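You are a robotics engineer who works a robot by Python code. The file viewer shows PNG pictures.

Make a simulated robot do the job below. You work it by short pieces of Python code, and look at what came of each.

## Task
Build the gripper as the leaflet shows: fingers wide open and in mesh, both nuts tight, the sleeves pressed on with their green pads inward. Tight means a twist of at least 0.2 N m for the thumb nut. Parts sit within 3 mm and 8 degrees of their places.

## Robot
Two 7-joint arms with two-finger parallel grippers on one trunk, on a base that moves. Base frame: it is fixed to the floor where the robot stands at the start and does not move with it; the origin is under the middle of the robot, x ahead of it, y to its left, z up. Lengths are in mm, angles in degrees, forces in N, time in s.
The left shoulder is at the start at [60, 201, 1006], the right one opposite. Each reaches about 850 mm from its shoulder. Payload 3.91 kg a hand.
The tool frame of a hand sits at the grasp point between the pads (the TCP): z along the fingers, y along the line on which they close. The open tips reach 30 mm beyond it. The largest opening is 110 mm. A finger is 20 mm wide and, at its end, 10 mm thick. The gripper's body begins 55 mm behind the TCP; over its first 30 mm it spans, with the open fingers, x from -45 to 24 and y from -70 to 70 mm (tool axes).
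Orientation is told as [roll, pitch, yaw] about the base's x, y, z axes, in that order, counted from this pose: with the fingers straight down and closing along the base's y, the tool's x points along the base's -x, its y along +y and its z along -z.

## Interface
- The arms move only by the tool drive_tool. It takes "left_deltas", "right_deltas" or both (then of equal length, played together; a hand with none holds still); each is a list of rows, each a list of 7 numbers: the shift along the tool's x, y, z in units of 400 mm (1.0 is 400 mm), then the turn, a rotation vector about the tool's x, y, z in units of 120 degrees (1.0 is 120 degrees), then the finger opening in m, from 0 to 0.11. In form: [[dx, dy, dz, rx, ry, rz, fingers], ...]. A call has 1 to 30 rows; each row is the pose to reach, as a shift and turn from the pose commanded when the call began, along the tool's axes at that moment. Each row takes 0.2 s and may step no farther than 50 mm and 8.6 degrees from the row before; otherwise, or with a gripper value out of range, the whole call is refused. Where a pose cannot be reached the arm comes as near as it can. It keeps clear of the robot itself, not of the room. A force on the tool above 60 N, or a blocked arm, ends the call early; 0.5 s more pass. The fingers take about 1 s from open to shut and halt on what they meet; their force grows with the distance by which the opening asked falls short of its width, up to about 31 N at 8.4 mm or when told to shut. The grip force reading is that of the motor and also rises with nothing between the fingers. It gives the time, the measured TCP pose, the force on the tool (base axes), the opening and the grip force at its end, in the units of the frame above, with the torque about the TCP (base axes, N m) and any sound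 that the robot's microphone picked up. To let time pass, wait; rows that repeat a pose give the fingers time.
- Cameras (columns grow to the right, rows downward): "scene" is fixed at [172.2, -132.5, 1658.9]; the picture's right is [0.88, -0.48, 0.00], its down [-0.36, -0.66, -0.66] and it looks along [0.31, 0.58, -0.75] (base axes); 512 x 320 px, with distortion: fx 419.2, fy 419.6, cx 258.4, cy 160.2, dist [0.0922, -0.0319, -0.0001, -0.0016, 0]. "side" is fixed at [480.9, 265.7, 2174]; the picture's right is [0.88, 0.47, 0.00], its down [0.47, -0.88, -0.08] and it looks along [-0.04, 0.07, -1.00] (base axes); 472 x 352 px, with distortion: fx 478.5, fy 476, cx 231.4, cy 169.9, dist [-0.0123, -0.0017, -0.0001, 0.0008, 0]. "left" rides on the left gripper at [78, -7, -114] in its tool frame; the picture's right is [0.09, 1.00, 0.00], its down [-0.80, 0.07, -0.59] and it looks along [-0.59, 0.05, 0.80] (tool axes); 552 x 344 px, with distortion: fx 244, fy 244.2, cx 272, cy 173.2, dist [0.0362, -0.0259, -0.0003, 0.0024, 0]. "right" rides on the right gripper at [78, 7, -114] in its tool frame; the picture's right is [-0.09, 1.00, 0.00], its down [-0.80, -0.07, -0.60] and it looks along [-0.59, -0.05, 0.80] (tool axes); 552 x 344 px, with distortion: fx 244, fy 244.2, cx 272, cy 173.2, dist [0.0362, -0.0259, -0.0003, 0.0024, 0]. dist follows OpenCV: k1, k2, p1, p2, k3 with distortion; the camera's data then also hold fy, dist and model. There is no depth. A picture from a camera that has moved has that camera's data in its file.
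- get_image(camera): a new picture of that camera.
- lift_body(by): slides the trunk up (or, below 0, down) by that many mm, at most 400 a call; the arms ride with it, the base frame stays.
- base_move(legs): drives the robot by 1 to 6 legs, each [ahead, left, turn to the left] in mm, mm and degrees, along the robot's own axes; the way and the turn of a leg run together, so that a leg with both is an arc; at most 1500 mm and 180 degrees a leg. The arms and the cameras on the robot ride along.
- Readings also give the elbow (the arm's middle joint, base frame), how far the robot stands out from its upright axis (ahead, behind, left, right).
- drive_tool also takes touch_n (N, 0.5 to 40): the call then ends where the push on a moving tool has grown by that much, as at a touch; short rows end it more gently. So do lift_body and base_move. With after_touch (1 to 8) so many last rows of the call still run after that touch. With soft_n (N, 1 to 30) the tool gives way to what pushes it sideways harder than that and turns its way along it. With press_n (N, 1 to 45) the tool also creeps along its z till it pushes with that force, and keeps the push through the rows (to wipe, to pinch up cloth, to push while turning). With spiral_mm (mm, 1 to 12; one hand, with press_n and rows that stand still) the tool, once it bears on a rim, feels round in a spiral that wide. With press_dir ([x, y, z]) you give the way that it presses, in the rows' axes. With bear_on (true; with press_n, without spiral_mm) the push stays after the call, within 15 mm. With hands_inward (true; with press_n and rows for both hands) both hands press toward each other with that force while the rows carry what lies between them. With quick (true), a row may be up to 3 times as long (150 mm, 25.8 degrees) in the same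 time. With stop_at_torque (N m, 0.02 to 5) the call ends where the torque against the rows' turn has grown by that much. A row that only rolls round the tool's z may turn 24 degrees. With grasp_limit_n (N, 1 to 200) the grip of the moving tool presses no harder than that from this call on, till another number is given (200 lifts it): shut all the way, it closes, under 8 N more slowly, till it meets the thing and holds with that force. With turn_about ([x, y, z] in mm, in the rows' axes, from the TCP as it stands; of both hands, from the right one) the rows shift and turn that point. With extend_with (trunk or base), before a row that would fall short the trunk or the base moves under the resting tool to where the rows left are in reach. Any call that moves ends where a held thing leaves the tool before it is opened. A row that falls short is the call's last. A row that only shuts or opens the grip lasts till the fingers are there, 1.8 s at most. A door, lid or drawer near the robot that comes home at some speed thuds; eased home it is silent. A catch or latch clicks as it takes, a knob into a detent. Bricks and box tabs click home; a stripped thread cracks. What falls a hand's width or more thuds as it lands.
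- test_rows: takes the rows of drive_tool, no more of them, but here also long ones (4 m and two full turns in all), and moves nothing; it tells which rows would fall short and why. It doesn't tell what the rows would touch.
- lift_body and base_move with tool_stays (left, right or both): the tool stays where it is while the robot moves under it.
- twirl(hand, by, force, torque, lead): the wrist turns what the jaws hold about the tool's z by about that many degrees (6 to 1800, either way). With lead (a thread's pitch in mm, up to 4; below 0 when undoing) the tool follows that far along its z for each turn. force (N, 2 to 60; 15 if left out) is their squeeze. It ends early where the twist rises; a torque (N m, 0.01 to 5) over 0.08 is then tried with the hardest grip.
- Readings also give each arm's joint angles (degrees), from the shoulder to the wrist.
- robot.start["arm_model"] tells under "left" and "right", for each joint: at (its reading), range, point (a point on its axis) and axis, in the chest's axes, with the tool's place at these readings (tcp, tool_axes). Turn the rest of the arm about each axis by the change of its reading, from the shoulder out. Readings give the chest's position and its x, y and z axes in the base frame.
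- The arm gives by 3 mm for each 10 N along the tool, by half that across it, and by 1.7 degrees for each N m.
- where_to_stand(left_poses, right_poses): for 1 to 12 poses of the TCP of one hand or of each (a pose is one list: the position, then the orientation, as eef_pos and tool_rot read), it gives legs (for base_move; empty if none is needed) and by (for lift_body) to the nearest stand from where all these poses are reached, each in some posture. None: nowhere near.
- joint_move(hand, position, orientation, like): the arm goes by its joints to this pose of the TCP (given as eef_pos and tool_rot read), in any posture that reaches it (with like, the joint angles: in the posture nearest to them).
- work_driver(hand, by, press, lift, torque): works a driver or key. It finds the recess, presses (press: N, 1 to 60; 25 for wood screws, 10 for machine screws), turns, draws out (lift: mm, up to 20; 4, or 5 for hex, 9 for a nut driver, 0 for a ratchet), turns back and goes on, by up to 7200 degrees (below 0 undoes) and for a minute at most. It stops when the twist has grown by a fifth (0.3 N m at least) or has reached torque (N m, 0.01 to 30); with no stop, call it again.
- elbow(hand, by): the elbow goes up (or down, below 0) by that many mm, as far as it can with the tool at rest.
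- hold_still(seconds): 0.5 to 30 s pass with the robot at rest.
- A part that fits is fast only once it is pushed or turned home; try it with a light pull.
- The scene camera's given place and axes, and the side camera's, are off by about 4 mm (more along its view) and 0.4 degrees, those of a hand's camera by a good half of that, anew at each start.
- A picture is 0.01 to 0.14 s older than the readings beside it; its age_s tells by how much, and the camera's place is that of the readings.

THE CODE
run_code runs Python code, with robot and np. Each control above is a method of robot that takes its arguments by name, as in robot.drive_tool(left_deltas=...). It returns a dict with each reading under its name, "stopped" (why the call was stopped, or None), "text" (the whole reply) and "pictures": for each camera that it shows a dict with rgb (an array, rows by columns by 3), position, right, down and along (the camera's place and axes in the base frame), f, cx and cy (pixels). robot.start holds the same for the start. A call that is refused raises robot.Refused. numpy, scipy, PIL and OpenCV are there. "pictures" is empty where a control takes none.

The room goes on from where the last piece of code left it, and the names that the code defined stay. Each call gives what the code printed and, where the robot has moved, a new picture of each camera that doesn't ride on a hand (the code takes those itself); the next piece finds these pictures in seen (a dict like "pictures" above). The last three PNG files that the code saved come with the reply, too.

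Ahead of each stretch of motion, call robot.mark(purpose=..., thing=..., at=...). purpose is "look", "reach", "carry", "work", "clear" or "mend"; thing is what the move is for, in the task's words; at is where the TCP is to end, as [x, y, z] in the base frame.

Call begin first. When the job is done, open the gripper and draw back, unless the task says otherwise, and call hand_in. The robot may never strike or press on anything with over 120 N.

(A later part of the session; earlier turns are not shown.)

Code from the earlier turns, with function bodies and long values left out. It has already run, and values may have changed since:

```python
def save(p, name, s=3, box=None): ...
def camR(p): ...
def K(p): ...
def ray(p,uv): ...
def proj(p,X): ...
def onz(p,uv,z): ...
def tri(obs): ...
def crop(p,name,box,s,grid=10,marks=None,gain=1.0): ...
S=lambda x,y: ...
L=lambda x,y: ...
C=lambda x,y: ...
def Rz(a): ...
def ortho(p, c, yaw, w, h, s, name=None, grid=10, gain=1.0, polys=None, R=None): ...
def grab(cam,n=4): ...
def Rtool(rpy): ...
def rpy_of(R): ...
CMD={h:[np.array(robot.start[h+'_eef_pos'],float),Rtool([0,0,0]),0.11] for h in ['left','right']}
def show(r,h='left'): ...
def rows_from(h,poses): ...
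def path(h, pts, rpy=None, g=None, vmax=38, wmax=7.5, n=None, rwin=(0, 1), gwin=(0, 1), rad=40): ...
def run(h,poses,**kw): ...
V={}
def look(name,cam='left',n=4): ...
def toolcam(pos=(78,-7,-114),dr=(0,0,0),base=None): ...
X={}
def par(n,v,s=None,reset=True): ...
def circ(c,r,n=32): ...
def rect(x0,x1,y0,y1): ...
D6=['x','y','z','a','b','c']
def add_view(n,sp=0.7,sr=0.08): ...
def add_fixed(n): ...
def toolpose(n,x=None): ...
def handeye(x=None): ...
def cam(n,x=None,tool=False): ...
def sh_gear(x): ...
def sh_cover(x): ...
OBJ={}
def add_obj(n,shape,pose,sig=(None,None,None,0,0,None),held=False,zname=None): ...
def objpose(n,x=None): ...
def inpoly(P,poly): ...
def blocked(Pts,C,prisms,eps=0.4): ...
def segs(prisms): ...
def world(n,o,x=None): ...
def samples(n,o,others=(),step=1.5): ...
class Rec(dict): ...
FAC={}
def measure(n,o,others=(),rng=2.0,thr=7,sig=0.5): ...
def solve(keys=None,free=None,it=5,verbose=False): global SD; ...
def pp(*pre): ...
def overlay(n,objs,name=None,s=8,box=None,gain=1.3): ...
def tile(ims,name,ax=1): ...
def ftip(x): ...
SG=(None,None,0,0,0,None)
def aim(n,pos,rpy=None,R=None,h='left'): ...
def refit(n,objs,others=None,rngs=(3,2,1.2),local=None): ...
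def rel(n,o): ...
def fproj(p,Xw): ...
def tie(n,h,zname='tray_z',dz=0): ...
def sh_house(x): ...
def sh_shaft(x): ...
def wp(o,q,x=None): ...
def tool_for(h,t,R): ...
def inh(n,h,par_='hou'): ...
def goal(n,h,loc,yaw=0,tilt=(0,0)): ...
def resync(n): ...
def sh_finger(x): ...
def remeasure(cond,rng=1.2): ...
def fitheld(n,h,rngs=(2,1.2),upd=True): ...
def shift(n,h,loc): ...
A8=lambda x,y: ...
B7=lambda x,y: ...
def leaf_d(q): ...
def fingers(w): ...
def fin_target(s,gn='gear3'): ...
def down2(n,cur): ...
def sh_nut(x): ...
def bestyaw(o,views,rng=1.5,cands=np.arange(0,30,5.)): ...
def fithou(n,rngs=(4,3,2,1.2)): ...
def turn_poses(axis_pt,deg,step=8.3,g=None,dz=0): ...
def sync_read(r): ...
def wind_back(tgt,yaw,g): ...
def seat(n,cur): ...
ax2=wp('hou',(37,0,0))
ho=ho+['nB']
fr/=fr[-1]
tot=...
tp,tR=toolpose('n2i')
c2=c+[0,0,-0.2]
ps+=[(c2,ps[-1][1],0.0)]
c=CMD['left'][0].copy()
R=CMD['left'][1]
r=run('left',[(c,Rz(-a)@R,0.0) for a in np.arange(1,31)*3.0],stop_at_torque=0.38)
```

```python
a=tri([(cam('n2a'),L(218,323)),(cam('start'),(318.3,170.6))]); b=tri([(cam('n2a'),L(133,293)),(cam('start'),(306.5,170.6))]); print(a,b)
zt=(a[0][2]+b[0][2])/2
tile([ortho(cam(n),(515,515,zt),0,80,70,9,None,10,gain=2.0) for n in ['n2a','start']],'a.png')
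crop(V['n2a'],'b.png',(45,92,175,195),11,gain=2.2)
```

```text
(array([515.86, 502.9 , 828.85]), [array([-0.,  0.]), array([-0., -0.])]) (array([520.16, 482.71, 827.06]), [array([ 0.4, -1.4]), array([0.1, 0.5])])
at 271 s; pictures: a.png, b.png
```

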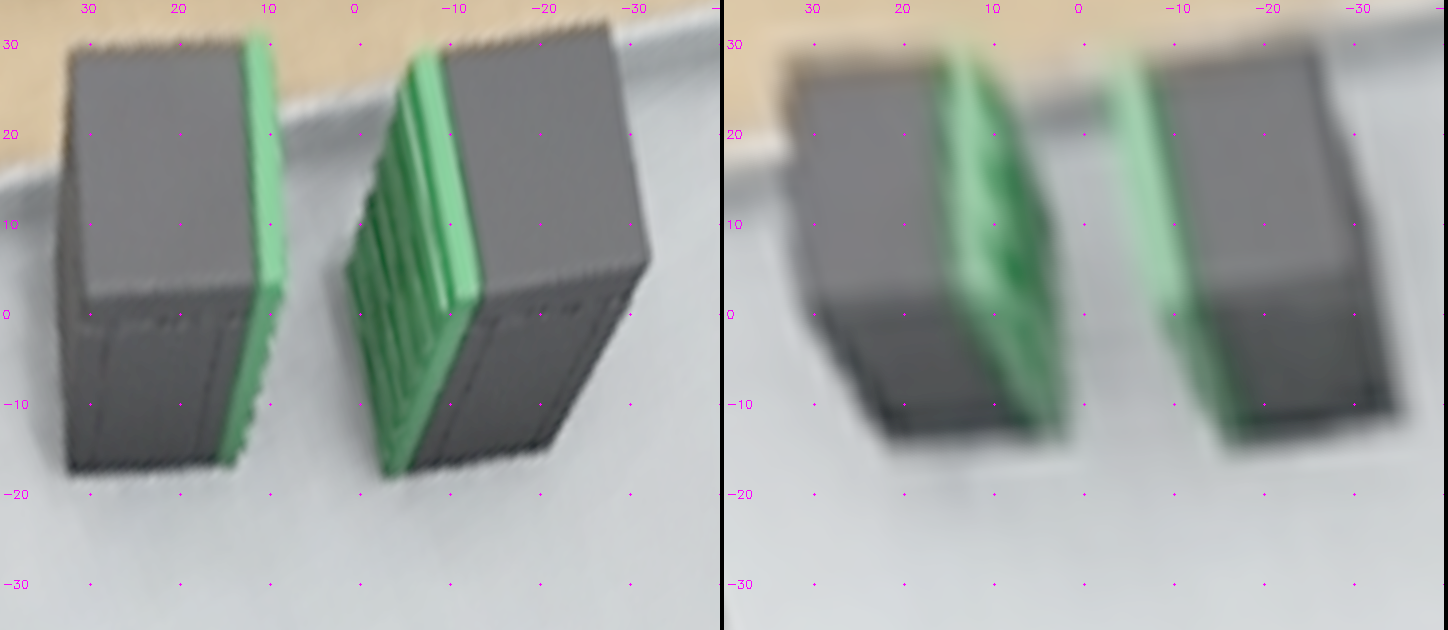

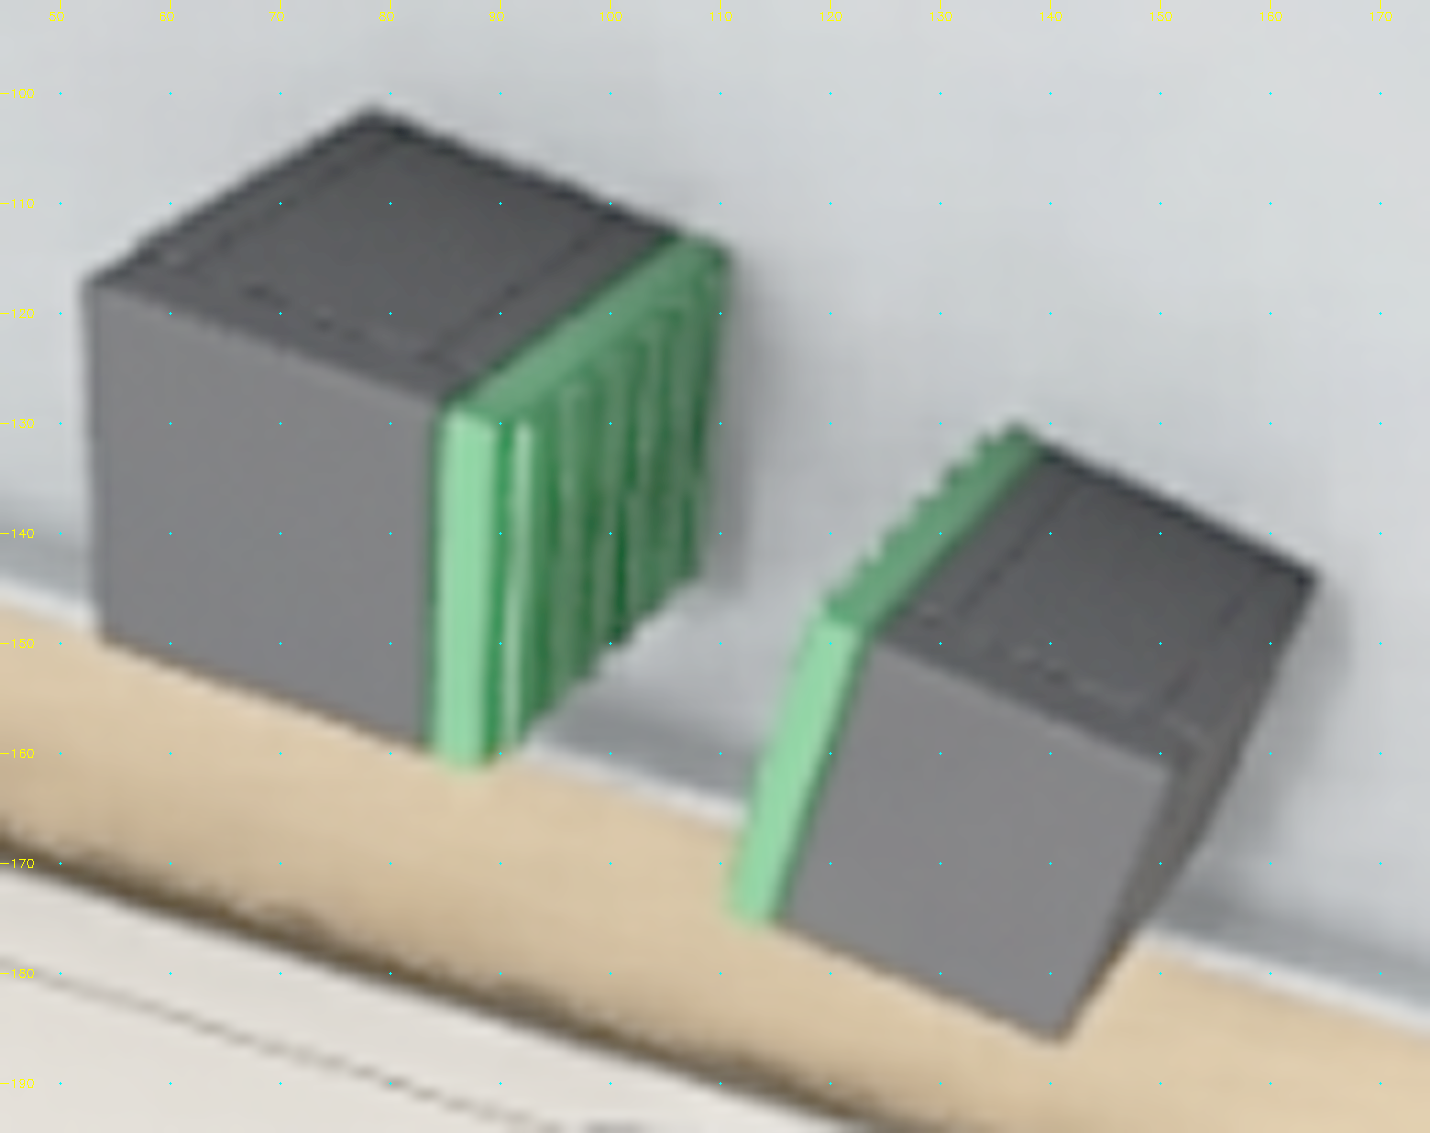

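```python
def sh_sleeve(x):
    a,b,h=x['sl_a'],x['sl_b'],x['sl_h']
    return [(rect(-a,a,-b,b),0,h,'tbvo'),(rect(-x['sl_pa'],x['sl_pa'],-b-x['sl_p'],-b-.01),0,h,'Tbo')]
_segs=segs
def segs(prisms):
    A,B=_segs([(p,z0,z1,fl) for p,z0,z1,fl in prisms if 'T' not in fl]); A=[A];B=[B]
    for poly,z0,z1,fl in prisms:
        if 'T' in fl:   # pad: its three outer top edges and the outer bottom one
            nx=np.roll(poly,-1,0); f=lambda q,z:np.c_[q,np.full(len(q),z)]
            A+=[f(poly[[0,1,3]],z1),f(poly[[0,1,3]],z0)];B+=[f(nx[[0,1,3]],z1),f(nx[[0,1,3]],z0)]
    return np.vstack(A),np.vstack(B)
for k,v,s in [('sl_a',13.5,1),('sl_b',9.5,1),('sl_h',25,2),('sl_p',3,1),('sl_pa',13.5,1)]: par(k,v,s)
z=X['tray_z']+25
for o,pts,flip in [('s1',[(123.5,149.5),(150.5,161.5),(141,186.5),(114.5,175)],0),('s2',[(84.8,128.5),(52,117),(53.5,150),(83.8,159.5)],180)]:
    Q=np.array([onz(cam('n2a'),u,z) for u in pts]); d=(Q[3]-Q[0])+(Q[2]-Q[1]); yaw=np.degrees(np.arctan2(d[1],d[0])); print(Q.mean(0),yaw,np.linalg.norm(Q[1]-Q[0]),np.linalg.norm(d)/2)
    add_obj(o,sh_sleeve,[Q[:,0].mean(),Q[:,1].mean(),0,0,0,yaw+flip],SG,zname='tray_z')
for rg in (3,2,1.5,1.2,1.2):
    for n in ['n2a','start']:
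        for o in ['s1','s2']: measure(n,o,['s1','s2'],rg,thr=3)
    solve([(n,o) for n in ['n2a','start'] for o in ['s1','s2']]+[('n2a','n2')],free=lambda u:u.startswith(('s1.','s2.','sl_','n2a.')))
pp('sl_','s1','s2','n2a')
tile([overlay('n2a',['s1','s2'],None,8,gain=2),overlay('start',['s1','s2'],None,10,gain=2)],'a.png')
for o,yw in [('s2',X['s2.c']-90),('s1',X['s1.c']+90),('s1',X['s1.c'])]:
    t=np.array([X[o+'.x'],X[o+'.y'],X['tray_z']+40]); Rr=Rtool([0,0,yw])
    print(o,yw,[round(leaf_d(t+Rr@q),0) for q in [(-45,70,-55),(-45,-70,-55),(24,-70,-55),(-10,-35,30),(-10,35,30)]])
def sh_post(x): return [(rect(-x['po_a'],x['po_a'],-x['po_b'],x['po_b']),0,x['po_h'],'to')]
for k,v,s in [('po_a',9.8,.5),('po_b',5.8,.5),('po_h',57.5,2)]: par(k,v,s)
add_obj('pA',sh_post,[0,56.3,0,0,0,0],(2,2,0,0,0,2)); add_obj('pB',sh_post,[0,-55.5,0,0,0,179],(2,2,0,0,0,2)); OBJ['pA']['parent']=OBJ['pB']['parent']='hou'
pv=[('n2f','pA'),('n2j','pA'),('n2k','pA'),('n1l','pA'),('n1m','pA'),('n1n','pA'),('c4','pA'),('n2c','pB'),('n2e','pB'),('n2i','pB'),('n1l','pB'),('n1n','pB'),('n1e','pB'),('c4','pB')]
for rg in (4,3,2,1.5,1.5):
    for n,o in pv: measure(n,o,[],rg,thr=4)
    solve(pv,free=lambda u:u.startswith(('pA.','pB.','po_')))
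solve(pv,free=lambda u:u.startswith(('pA.','pB.','po_')),verbose=True); pp('po_','pA','pB')
tile([overlay(n,[o],None,4) for n,o in [pv[0],pv[4],pv[8],pv[11],pv[13]]],'b.png')
```

```text
[529.15 536.93 830.04] 3.834258920203984 18.27716060032479 26.543114279699463
[530.28 495.33 830.04] 10.317147865201985 18.88173646389464 26.64159962008879
sl_a=13.45(0.06)  sl_b=9.64(0.03)  sl_h=26.38(0.12)  sl_p=2.57(0.07)  sl_pa=13.56(0.17)
s1.x=528.21(0.16)  s1.y=537.17(0.12)  s1.z=0.00(0.00)  s1.a=0.00(0.00)  s1.b=0.00(0.00)  s1.c=3.76(0.27)
s2.x=529.27(0.19)  s2.y=495.94(0.14)  s2.z=0.00(0.00)  s2.a=0.00(0.00)  s2.b=0.00(0.00)  s2.c=190.24(0.23)
n2a.x=1.09(0.14)  n2a.y=-0.52(0.11)  n2a.z=0.27(0.26)  n2a.a=-0.08(0.07)  n2a.b=-0.01(0.07)  n2a.c=0.01(0.06)
s2 100.2443784058809 [np.float64(161.0), np.float64(41.0), np.float64(41.0), np.float64(28.0), np.float64(89.0)]
s1 93.76151378356646 [np.float64(151.0), np.float64(31.0), np.float64(38.0), np.float64(22.0), np.float64(82.0)]
s1 3.7615137835664605 [np.float64(50.0), np.float64(65.0), np.float64(124.0), np.float64(48.0), np.float64(40.0)]
{('n2f', 'pA'): (84, 0.14), ('n2j', 'pA'): (89, 0.18), ('n2k', 'pA'): (85, 0.17), ('n1l', 'pA'): (90, 0.23), ('n1m', 'pA'): (84, 0.26), ('n1n', 'pA'): (71, 0.28), ('c4', 'pA'): (63, 0.19), ('n2c', 'pB'): (92, 0.21), ('n2e', 'pB'): (102, 0.09), ('n2i', 'pB'): (108, 0.11), ('n1l', 'pB'): (87, 0.29), ('n1n', 'pB'): (107, 0.2), ('n1e', 'pB'): (68, 0.34), ('c4', 'pB'): (66, 0.28)}
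po_a=9.62(0.02)  po_b=5.64(0.01)  po_h=57.42(0.03)
pA.x=0.33(0.03)  pA.y=56.26(0.02)  pA.z=0.00(0.00)  pA.a=0.00(0.00)  pA.b=0.00(0.00)  pA.c=-0.15(0.18)
pB.x=0.07(0.02)  pB.y=-55.72(0.02)  pB.z=0.00(0.00)  pB.a=0.00(0.00)  pB.b=0.00(0.00)  pB.c=180.29(0.16)
at 271 s; pictures: a.png, b.png
```

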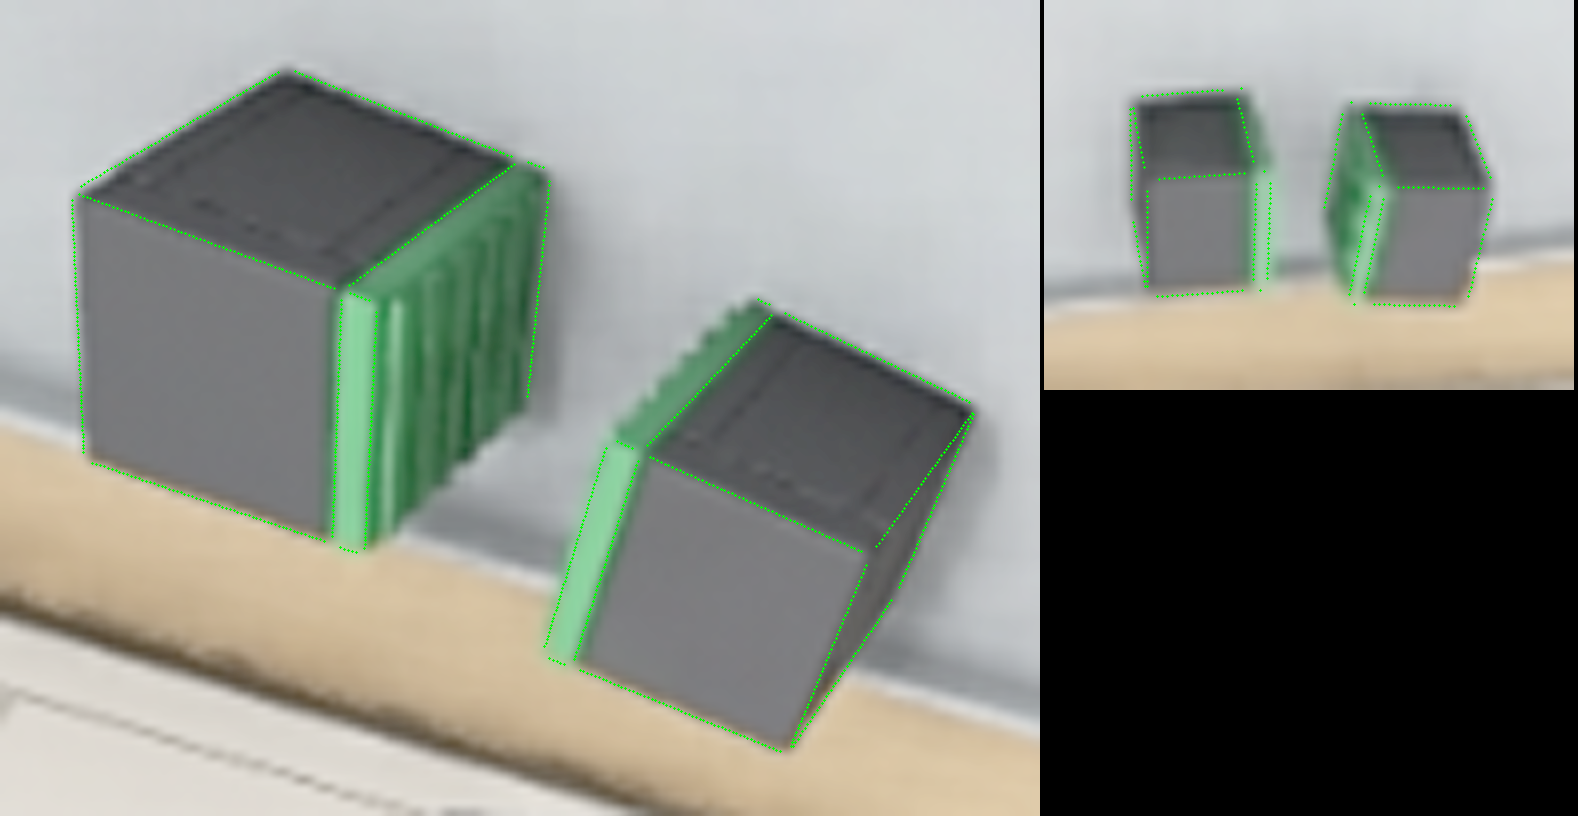

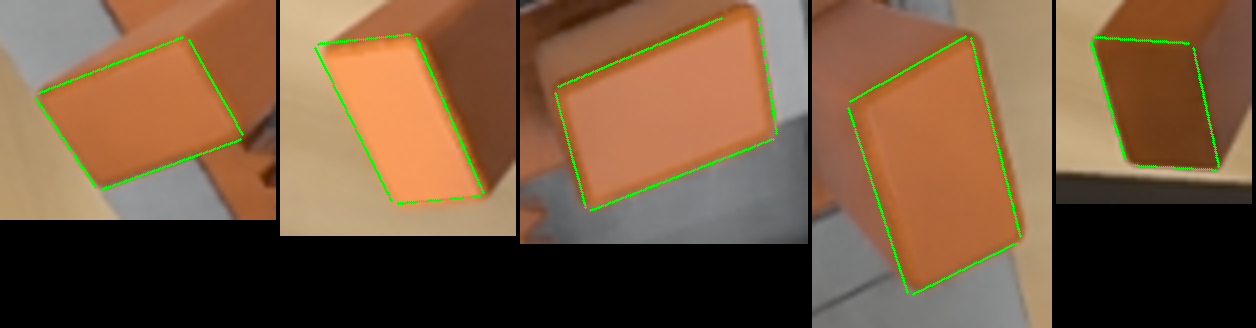

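```python
for k in pv: FAC.pop(k)
robot.mark(purpose='clear',thing='second thumb nut',at=[587,190,985])
c=CMD['left'][0].copy(); R=CMD['left'][1]
r=run('left',[(c,Rz(0.4)@R,0.039)])
fithou('n2l',(3,2,1.2)); pp('n2l'); resync('n2l')
tg=np.array([X['s2.x'],X['s2.y'],X['tray_z']+41.5+18])
robot.mark(purpose='reach',thing='sleeve',at=[529,496,846])
c=CMD['left'][0].copy()
ps=path('left',[c+[0,0,64],(540,330,985),tg+[-3,0,75],tg],[0,0,X['s2.c']-90],0.039,vmax=40,wmax=8.2,rwin=(0.12,0.92),rad=30); print(len(ps))
r=run('left',ps)
look('s2a'); add_view('s2a')
for rg in (4,3,2,1.2):
    for o in ['s1','s2']: measure('s2a',o,['s1','s2'],rg,thr=3)
    solve([('s2a','s1'),('s2a','s2')],free=lambda u:u.startswith('s2a.'))
print(rel('s2a','s2')); overlay('s2a',['s1','s2'],'b.png',10,gain=1.8); save(V['s2a'],'a.png',2.5)
```

```text
t 271.9 stop: None | pos [587.8, 190.7, 920.7] rot [-0.1, 0.0, -19.9] F [0.8, 0.1, 0.7] T [0.04, -0.01, 0.04] w 39.1 gf 0.0 
   q [-8.7, 46.0, -5.5, 67.7, -17.3, 68.9, -8.4] cmd [586.97 189.08 922.5 ] [  0.    0.  -19.3]
n2l cam in cmd frame [  77.66   -5.98 -113.  ] axes [[0.0783, 0.9969, 0.0004], [-0.8023, 0.0632, -0.5936], [-0.5918, 0.0462, 0.8048]]
n2l tcp [587.63 189.96 921.1 ] rpy [ -0.06  -0.   -19.85] cam-read [-0.35 -1.49  0.81]
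res [(380, 0.18), (306, 0.16)]
n2l.x=0.02(0.07)  n2l.y=0.08(0.06)  n2l.z=-0.04(0.09)  n2l.a=0.04(0.06)  n2l.b=0.07(0.07)  n2l.c=0.01(0.03)
25
t 277.2 stop: None | pos [527.7, 497.1, 865.4] rot [-0.1, -0.1, 100.2] F [0.5, -0.6, 0.0] T [0.03, 0.03, -0.02] w 39.1 gf 0.0 
   q [13.2, 45.8, -30.3, 62.7, 5.0, 63.9, 65.2] cmd [529.27 495.94 864.54] [  0.     0.   100.24]
s2a cam in cmd frame [  77.08   -4.59 -115.16] axes [[0.0872, 0.9962, 0.0024], [-0.7992, 0.0714, -0.5968], [-0.5947, 0.0501, 0.8024]]
s2a tcp [527.29 497.02 865.71] rpy [ -0.11  -0.17 100.22] cam-read [-0.83 -0.17  0.62]
(array([ -1.22,  -1.12, -60.55]), array([ 0.22, -0.12, 89.99]))
at 277 s; pictures: scene, side, b.png, a.png
```

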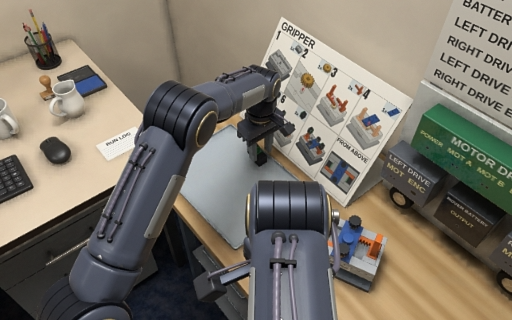

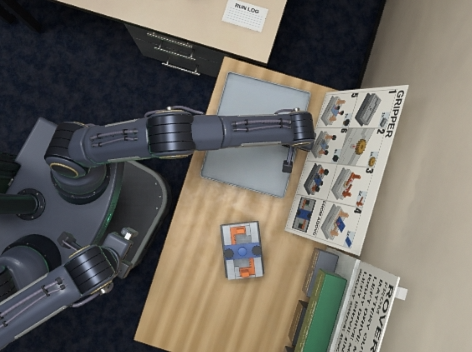

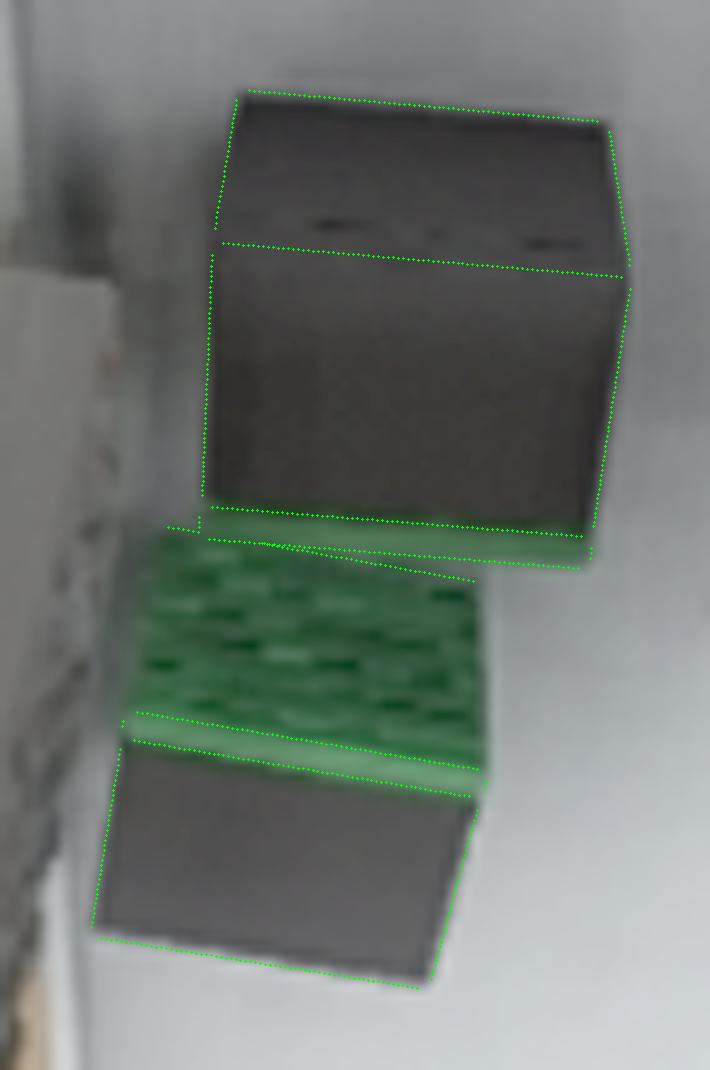

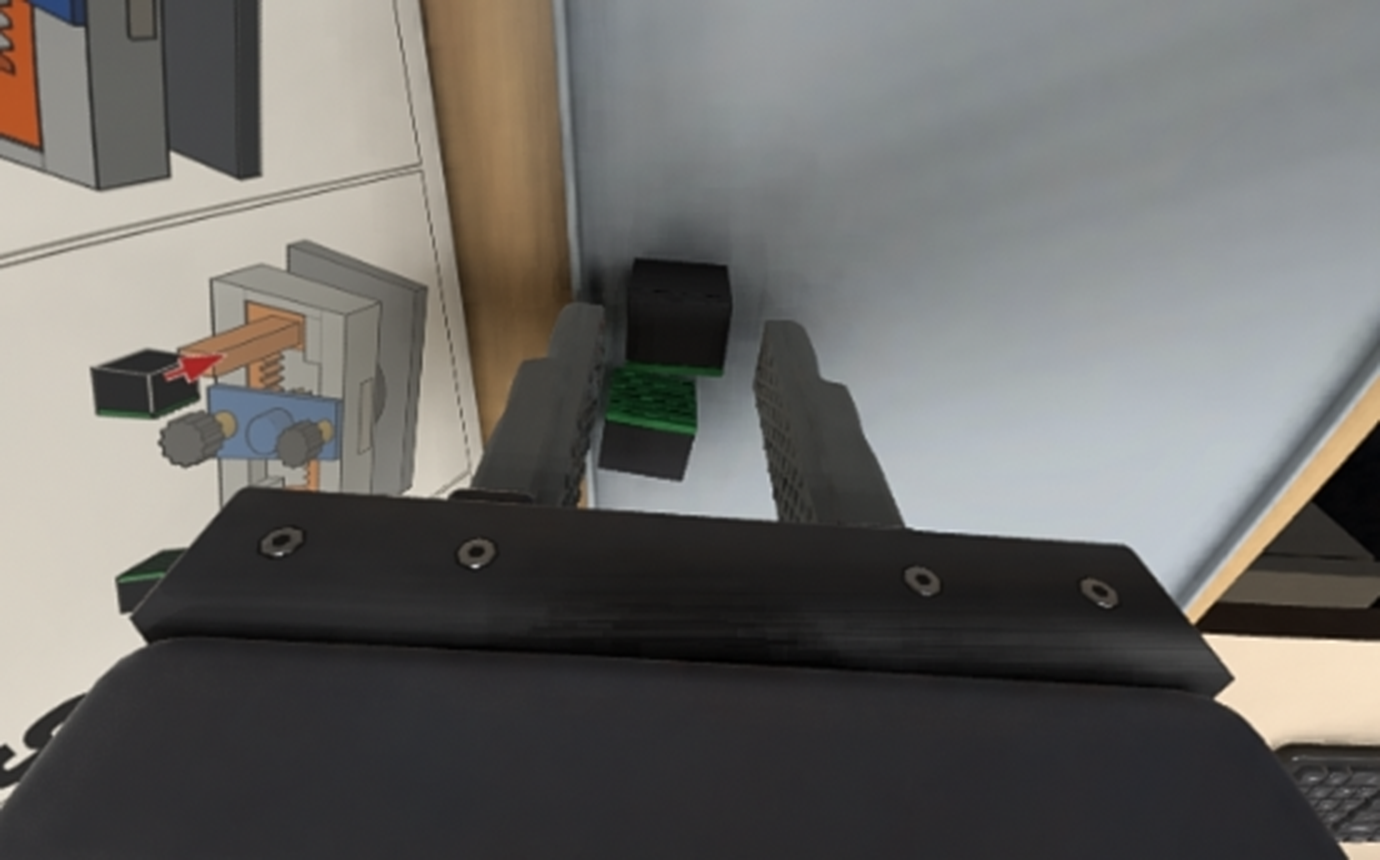

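```python
SK=[(n,o) for n in ['n2a','start','s2a'] for o in ['s1','s2']]+[('n2a','n2')]
for rg in (1.5,1.2):
    for n,o in SK[:-1]: measure(n,o,['s1','s2'],rg,thr=3)
    solve(SK,free=lambda u:u.startswith(('s1.','s2.','sl_','n2a.','s2a.')))
pp('sl_','s1','s2.'); print(rel('s2a','s2')); resync('s2a')
tg=np.array([X['s2.x'],X['s2.y'],X['tray_z']+41.5]); c=CMD['left'][0]; tg[:2]=c[:2]+0.55*(tg-c)[:2]
ps=path('left',[tg],[0,0,X['s2.c']-90],n=4); ps+=[(ps[-1][0],ps[-1][1],0.012)]
r=run('left',ps); g=0.012
def grip_fit(n,o,h,yaw,ref):
    look(n); add_view(n)
    for rg in (3,2,1.2):
        for q in ref: measure(n,q,[o,q],rg,thr=3)
        if ref: solve([(n,q) for q in ref],free=lambda u:u.startswith(n+'.'))
    d,a=rel(n,o); print(d,a)
    add_obj(h,sh_sleeve,[d[0],0,d[2],0,0,yaw],(3,.3,0.7,0.4,0.4,.5),held=True)
    for rng in (3,2,1.2,1.2):
        measure(n,h,[],rng,thr=3); solve([(n,h)],free=lambda u:u.startswith(h))
    pp(h); overlay(n,[h],'b.png',12,gain=1.8)
grip_fit('s2b','s2','hs2',90,['s1'])
```

```text
sl_a=13.49(0.04)  sl_b=9.64(0.03)  sl_h=26.38(0.11)  sl_p=2.55(0.06)  sl_pa=13.59(0.14)
s1.x=528.21(0.15)  s1.y=537.15(0.11)  s1.z=0.00(0.00)  s1.a=0.00(0.00)  s1.b=0.00(0.00)  s1.c=3.71(0.23)
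s2.x=529.21(0.17)  s2.y=495.99(0.13)  s2.z=0.00(0.00)  s2.a=0.00(0.00)  s2.b=0.00(0.00)  s2.c=190.30(0.19)
(array([ -1.2 ,  -1.12, -60.52]), array([ 0.22, -0.12, 90.07]))
t 279.1 stop: None | pos [528.5, 495.4, 846.2] rot [0.0, -0.1, 100.6] F [-0.2, -0.7, 0.5] T [-0.01, -0.03, -0.01] w 27.1 gf 31.0 
   q [13.8, 47.5, -30.0, 63.5, 5.5, 61.5, 65.5] cmd [528.58 496.31 846.54] [  0.    0.  100.3]
s2b cam in cmd frame [  78.47   -6.08 -113.36] axes [[0.0937, 0.9956, -0.002], [-0.7987, 0.074, -0.5972], [-0.5944, 0.0576, 0.8021]]
s2b tcp [527.7  495.69 846.23] rpy [  0.07  -0.17 100.64] cam-read [-1.6   0.59  0.06]
[ -0.61  -0.93 -41.51] [ 0.18  0.07 89.67]
hs2.x=-0.60(0.27)  hs2.y=-0.13(0.13)  hs2.z=-41.02(0.39)  hs2.a=0.21(0.34)  hs2.b=0.15(0.30)  hs2.c=90.33(0.34)
at 279 s; pictures: scene, side, b.png
```

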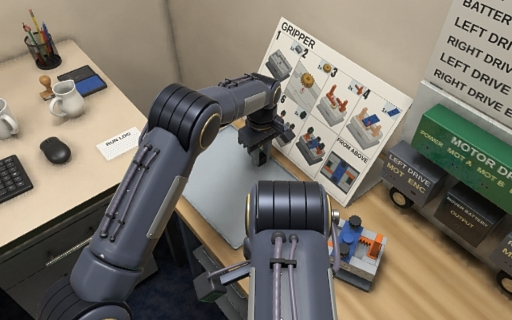

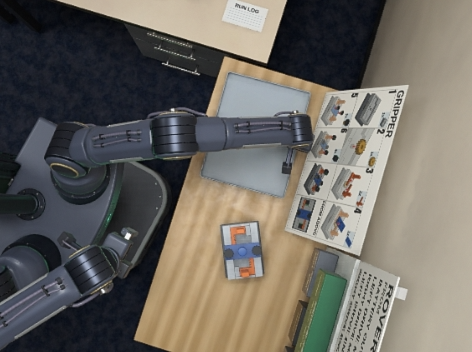

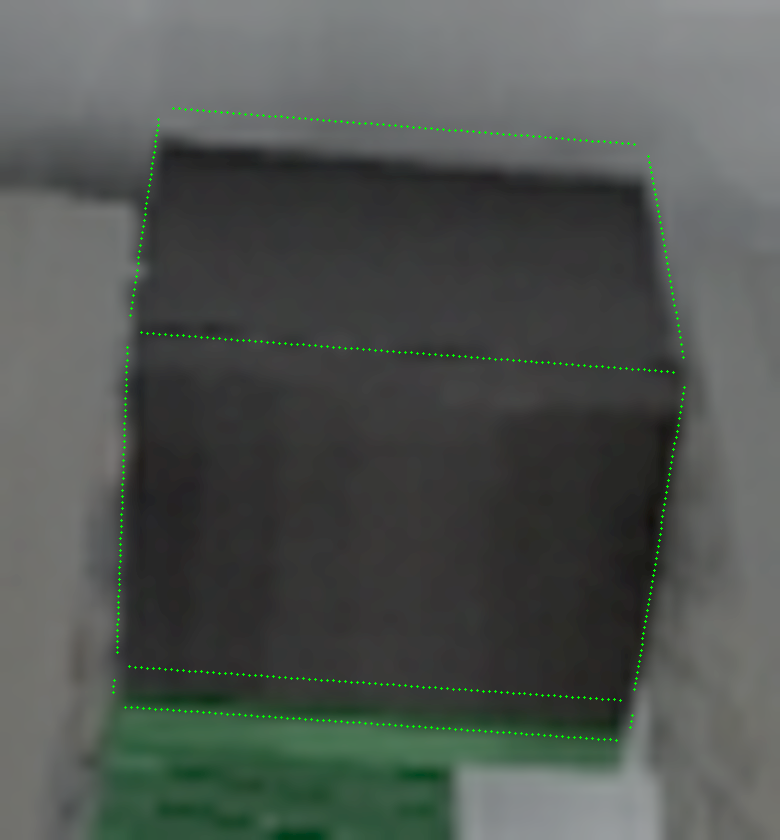

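```python
FAC.pop(('s2b','s1'))
def held_fit(n,h,x0,z0,yaw):
    add_obj(h,sh_sleeve,[x0,0,z0,0,0,yaw],(3,.3,0.7,0.3,0.3,.4),held=True)
    for rng in (2,1.5,1.2,1.2):
        measure(n,h,[],rng,thr=3); solve([(n,h)],free=lambda u:u.startswith(h))
    pp(h); print(len(FAC[(n,h)](X)),np.median(abs(FAC[(n,h)](X)))*.5); overlay(n,[h],'b.png',12,gain=1.8)
held_fit('s2b','hs2',1.4,-41.2,90)
overlay('s2b',['hs2','s1'],'a.png',5,box=(180,80,380,220),gain=1.6)
```

```text
hs2.x=0.68(0.17)  hs2.y=-0.05(0.11)  hs2.z=-39.59(0.32)  hs2.a=0.30(0.24)  hs2.b=0.02(0.24)  hs2.c=90.11(0.26)
156 0.12875924988768428
at 279 s; pictures: b.png, a.png
```

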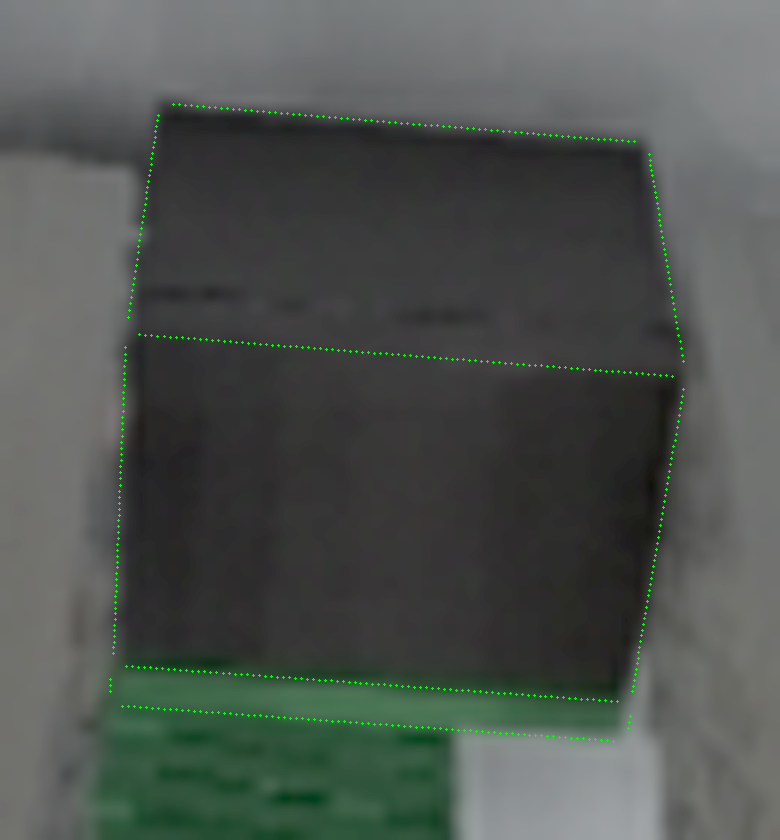

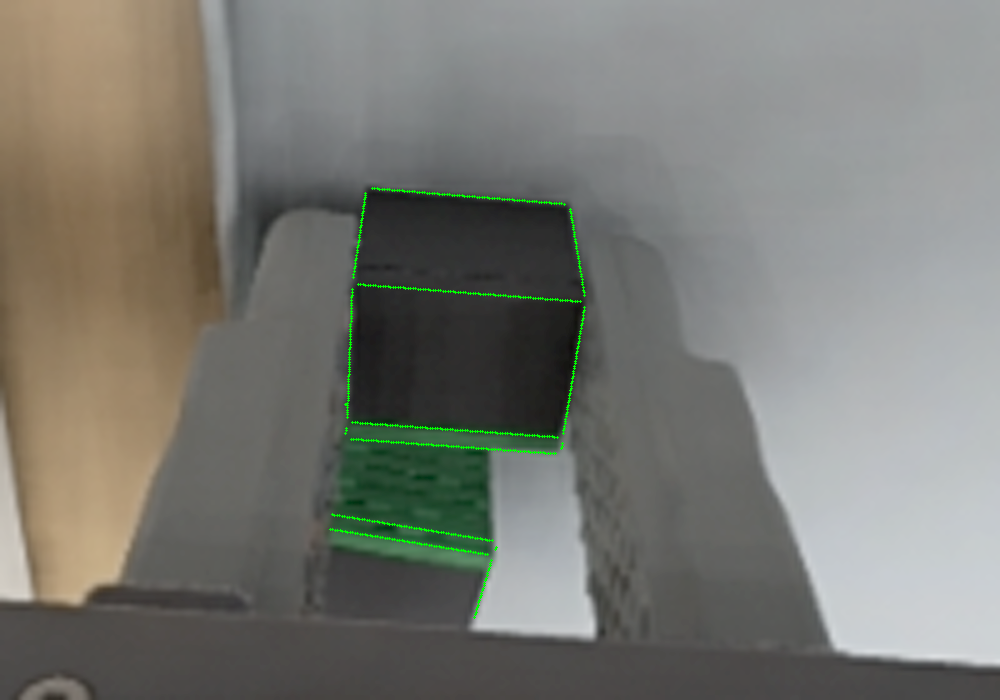

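```python
par('hs2.z',-40.8,0.12); fitheld('s2b','hs2',(1.5,1.2)); pp('hs2')
# the view's own pose: no tray part is fitted in it, so take the readings
for k in D6: X['s2b.'+k]=0
resync('s2b')
p,e=goal('s2b','hs2',(X['pB.x'],X['pB.y'],58+9),180); print(p,e)
robot.mark(purpose='carry',thing='sleeve',at=[round(p[0]),round(p[1]),947])
c=CMD['left'][0].copy()
ps=path('left',[c+[-2,0,60],(535,300,1002),[p[0],p[1],1002],p],e,vmax=42,rwin=(0.2,0.8),rad=30); ps+=[ps[-1]]; print(len(ps))
r=run('left',ps)
ho=['hou','fA','fB','cov2','nA','nB','hs2']
fithou('s2c',(5,4,3,2,1.2)); fitheld('s2c','hs2',upd=False); print(inh('s2c','hs2'))
overlay('s2c',ho+['pB'],'a.png',6)
```

```text
held residual 0.19274775431408506
hs2.x=1.23(0.10)  hs2.y=0.03(0.11)  hs2.z=-40.67(0.11)  hs2.a=0.49(0.26)  hs2.b=-0.03(0.24)  hs2.c=90.10(0.28)
[588.72 121.32 978.43] [ -0.03  -0.49 124.12]
17
t 282.7 stop: None | pos [587.5, 121.1, 979.5] rot [-0.3, -0.1, 123.9] F [-0.5, 1.3, -0.2] T [0.03, 0.0, 0.0] w 27.1 gf 30.7 
   q [-31.0, 50.1, -34.0, 60.7, 5.4, 77.0, 129.6] cmd [588.72 121.32 978.43] [ -0.03  -0.49 124.12]
s2c cam in cmd frame [  77.29   -3.78 -115.84] axes [[0.0852, 0.9964, 0.0029], [-0.8054, 0.0705, -0.5885], [-0.5866, 0.0478, 0.8085]]
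s2c tcp [586.99 120.47 979.64] rpy [ -0.26  -0.12 123.95] cam-read [-1.02 -1.26  0.28]
res [(358, 0.2), (13, 0.18)]
held residual 0.19743315576262122
(array([ -1.31, -55.83,  69.31]), array([  0.35,   0.26, 179.84]))
at 283 s; pictures: scene, side, a.png
```

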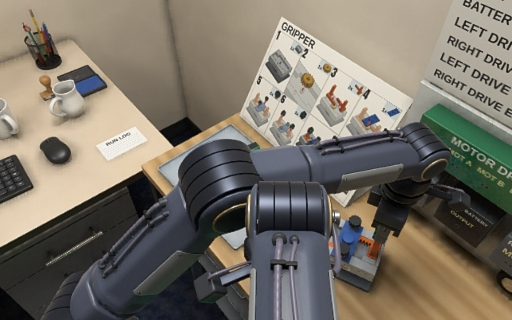

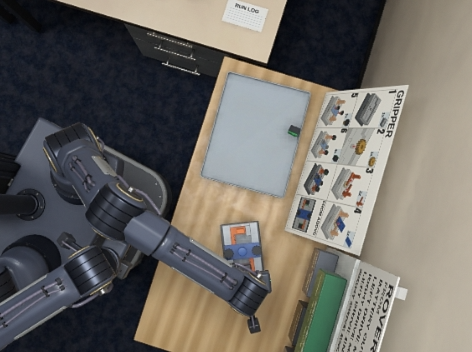

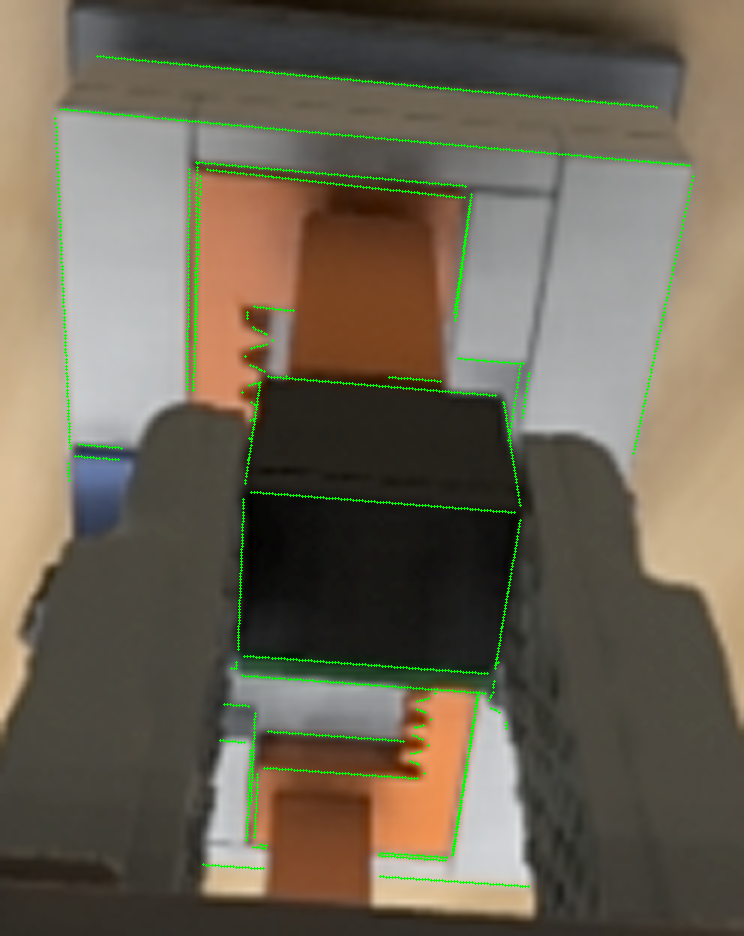

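```python
cur,_=inh('s2c','hs2'); R=CMD['left'][1]
tgt=np.array([X['pB.x'],X['pB.y'],61.0]); p=shift('s2c','hs2',np.r_[cur[:2]+0.6*(tgt-cur)[:2],tgt[2]])
r=run('left',path('left',[p],n=3)+[(p,R,g)])
fithou('s2d',(3,2,1.2)); cur,a=inh('s2d','hs2'); print(cur,a,tgt); pp('s2d')
overlay('s2d',ho+['pB'],'a.png',7)
```

```text
t 283.6 stop: None | pos [589.0, 121.3, 971.5] rot [-0.3, -0.1, 123.9] F [0.6, -0.5, -0.1] T [0.01, -0.01, -0.06] w 27.1 gf 31.0 
   q [-30.7, 50.7, -33.9, 61.4, 5.5, 75.7, 129.4] cmd [589.36 121.85 970.11] [ -0.03  -0.49 124.12]
s2d cam in cmd frame [  78.29   -4.14 -115.26] axes [[0.0843, 0.9964, 0.004], [-0.8058, 0.0705, -0.588], [-0.5862, 0.0463, 0.8088]]
s2d tcp [588.59 120.56 971.16] rpy [ -0.3   -0.11 123.93] cam-read [-0.82 -1.49 -0.67]
res [(337, 0.18), (37, 0.1)]
[  0.08 -56.31  59.99] [  0.38   0.28 179.81] [  0.07 -55.72  61.  ]
s2d.x=0.14(0.15)  s2d.y=0.39(0.14)  s2d.z=0.27(0.21)  s2d.a=0.01(0.07)  s2d.b=-0.02(0.07)  s2d.c=0.01(0.05)
at 284 s; pictures: scene, side, a.png
```

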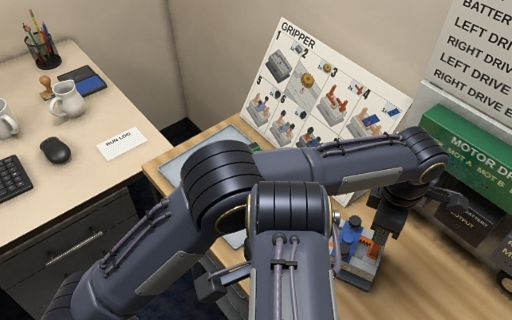

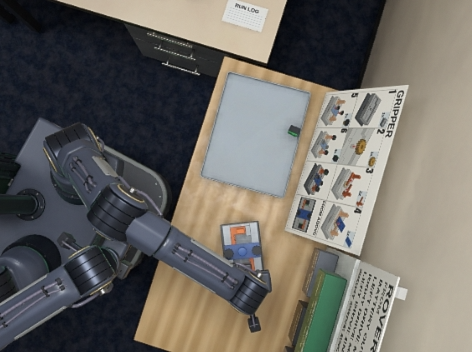

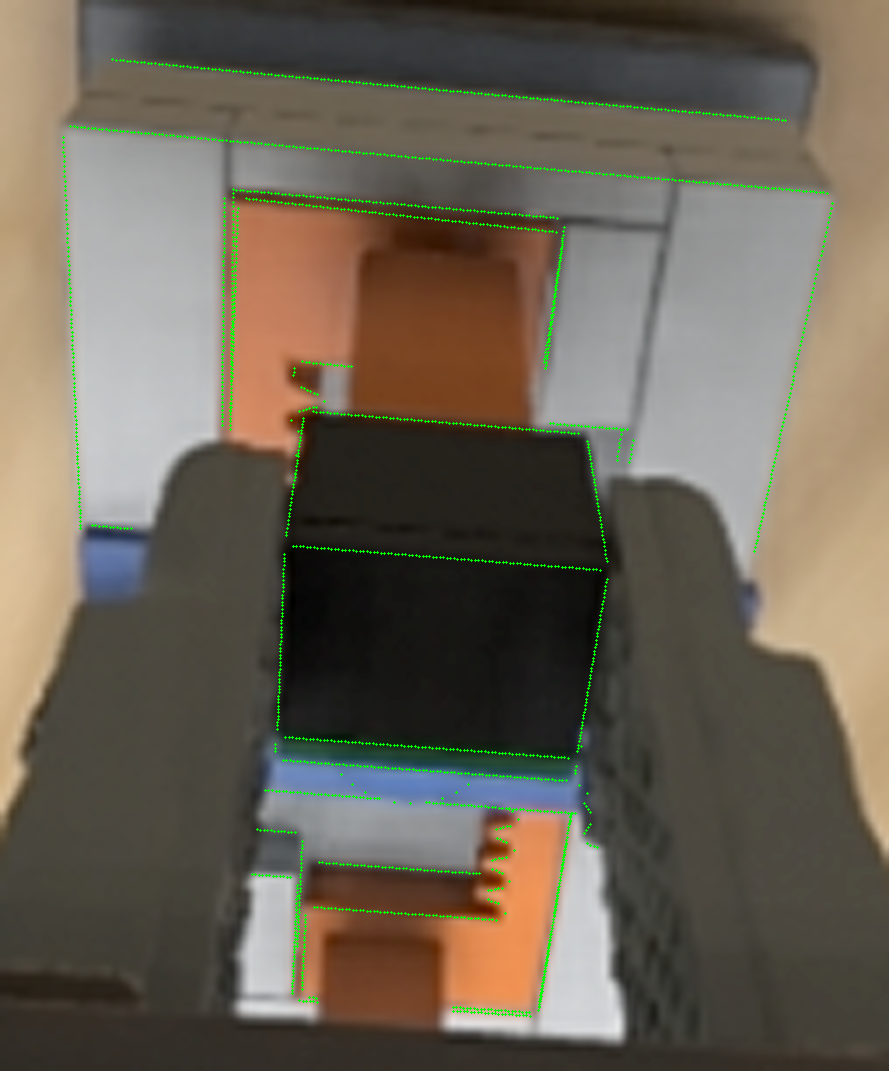

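```python
p=shift('s2d','hs2',(cur[0],cur[1]+0.4,0))
r=run('left',[(p+[0,0,d],R,g) for d in (59,58,57,56,54,51,47,43,40,38,36,35,34,33)],touch_n=4)
fithou('s2e',(4,3,2,1.2)); cur,a=inh('s2e','hs2'); print(cur,a); fitheld('s2e','hs2',(1.2,),upd=False)
overlay('s2e',ho+['pB'],'a.png',7)
```

```text
t 287.1 stop: stopped in row 14 (left hand): the force on the tool changed by as much as was asked; the commanded pose now lies on the row's line, as far along as the tool got | pos [588.3, 121.8, 948.3] rot [-0.3, -0.1, 123.9] F [-0.1, -0.4, 0.4] T [-0.01, 0.03, 0.01] w 27.1 gf 31.1 
   q [-29.0, 51.2, -31.1, 63.9, 3.8, 71.9, 130.4] cmd [588.3 121.8 948.3] [ -0.3  -0.1 123.9]
s2e cam in cmd frame [  78.81   -5.57 -113.51] axes [[0.0873, 0.9962, 0.0009], [-0.8005, 0.0707, -0.5952], [-0.593, 0.0512, 0.8036]]
s2e tcp [587.9  121.19 948.13] rpy [ -0.32  -0.16 123.9 ] cam-read [-0.81 -1.23 -0.34]
res [(288, 0.18), (45, 0.16)]
[ -0.42 -55.76  36.33] [  0.38   0.3  179.75]
held residual 0.1787820652903708
at 287 s; pictures: scene, side, a.png
```

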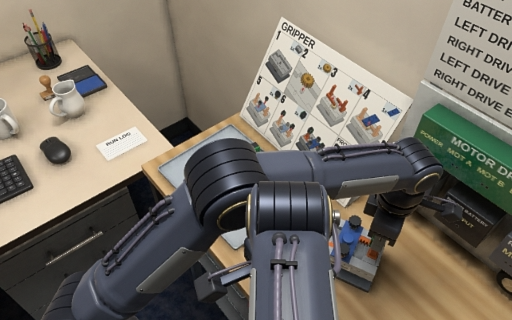

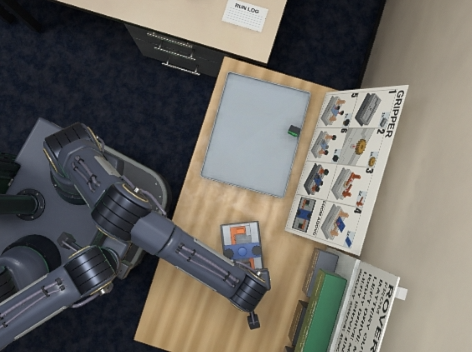

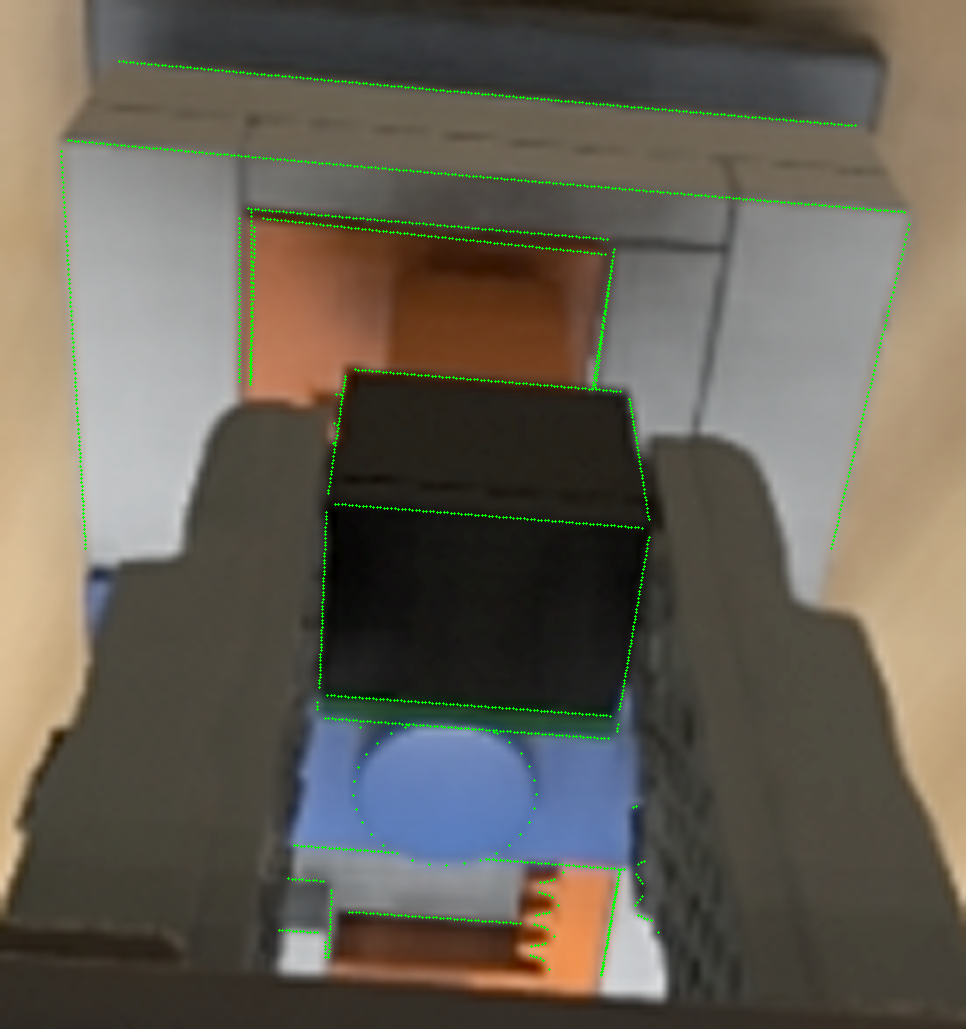

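```python
resync('s2e'); c=CMD['left'][0].copy(); R=CMD['left'][1]
robot.mark(purpose='work',thing='sleeve',at=[588,121,946])
r=run('left',[(c,R,0.0)]*8,press_n=20); print(r['text'][:200],'...',r['text'][-300:])
fithou('s2f',(4,3,2,1.2)); cur,a=inh('s2f','hs2'); print(cur,a); fitheld('s2f','hs2',(1.2,),upd=False)
overlay('s2f',ho+['pB'],'a.png',7)
```

```text
t 289.3 stop: None | pos [588.7, 121.8, 948.1] rot [-0.2, -0.1, 123.9] F [-2.8, 0.2, 21.4] T [0.07, 0.31, 0.04] w 27.1 gf 30.8 
   q [-28.7, 51.6, -31.0, 63.3, 3.9, 72.2, 130.3] cmd [588.7 121.8 948.1] [ -0.2  -0.1 123.9]
t: 289.3
left_eef_pos: [588.7, 121.8, 948.1]
left_tool_rot: [-0.2, -0.1, 123.9]
left_wrist_force: [-2.8, 0.2, 21.4]
left_mean force: [-1.84, 0.01, 20.34]
left_torque: [0.07, 0.31, 0.04]
left_gripper_w ... left joints allow a turn about the tool's z of: [330.0, 0.0]
trunk travel left (down, up): [-450.0, 140.0]
robot x, y, heading: [-1.7, -0.6, 0.1]
stands out: [662.0, 287.0, 296.0, 299.0]
chest position: [0.7, -0.8, 1006.3]
chest axes: [[1.0, 0.0, -0.0005], [0.0, 1.0, 0.0002], [0.0005, -0.0002, 1.0]]
s2f cam in cmd frame [  78.59   -5.04 -113.42] axes [[0.089, 0.996, -0.0007], [-0.8008, 0.0711, -0.5946], [-0.5922, 0.0535, 0.804]]
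s2f tcp [587.91 121.   947.86] rpy [ -0.17  -0.14 123.95] cam-read [-1.58 -1.6  -0.48]
res [(292, 0.17), (48, 0.16)]
[ -0.1  -56.01  36.36] [  0.4    0.18 179.8 ]
held residual 0.18229534714265275
at 289 s; pictures: scene, side, a.png
```

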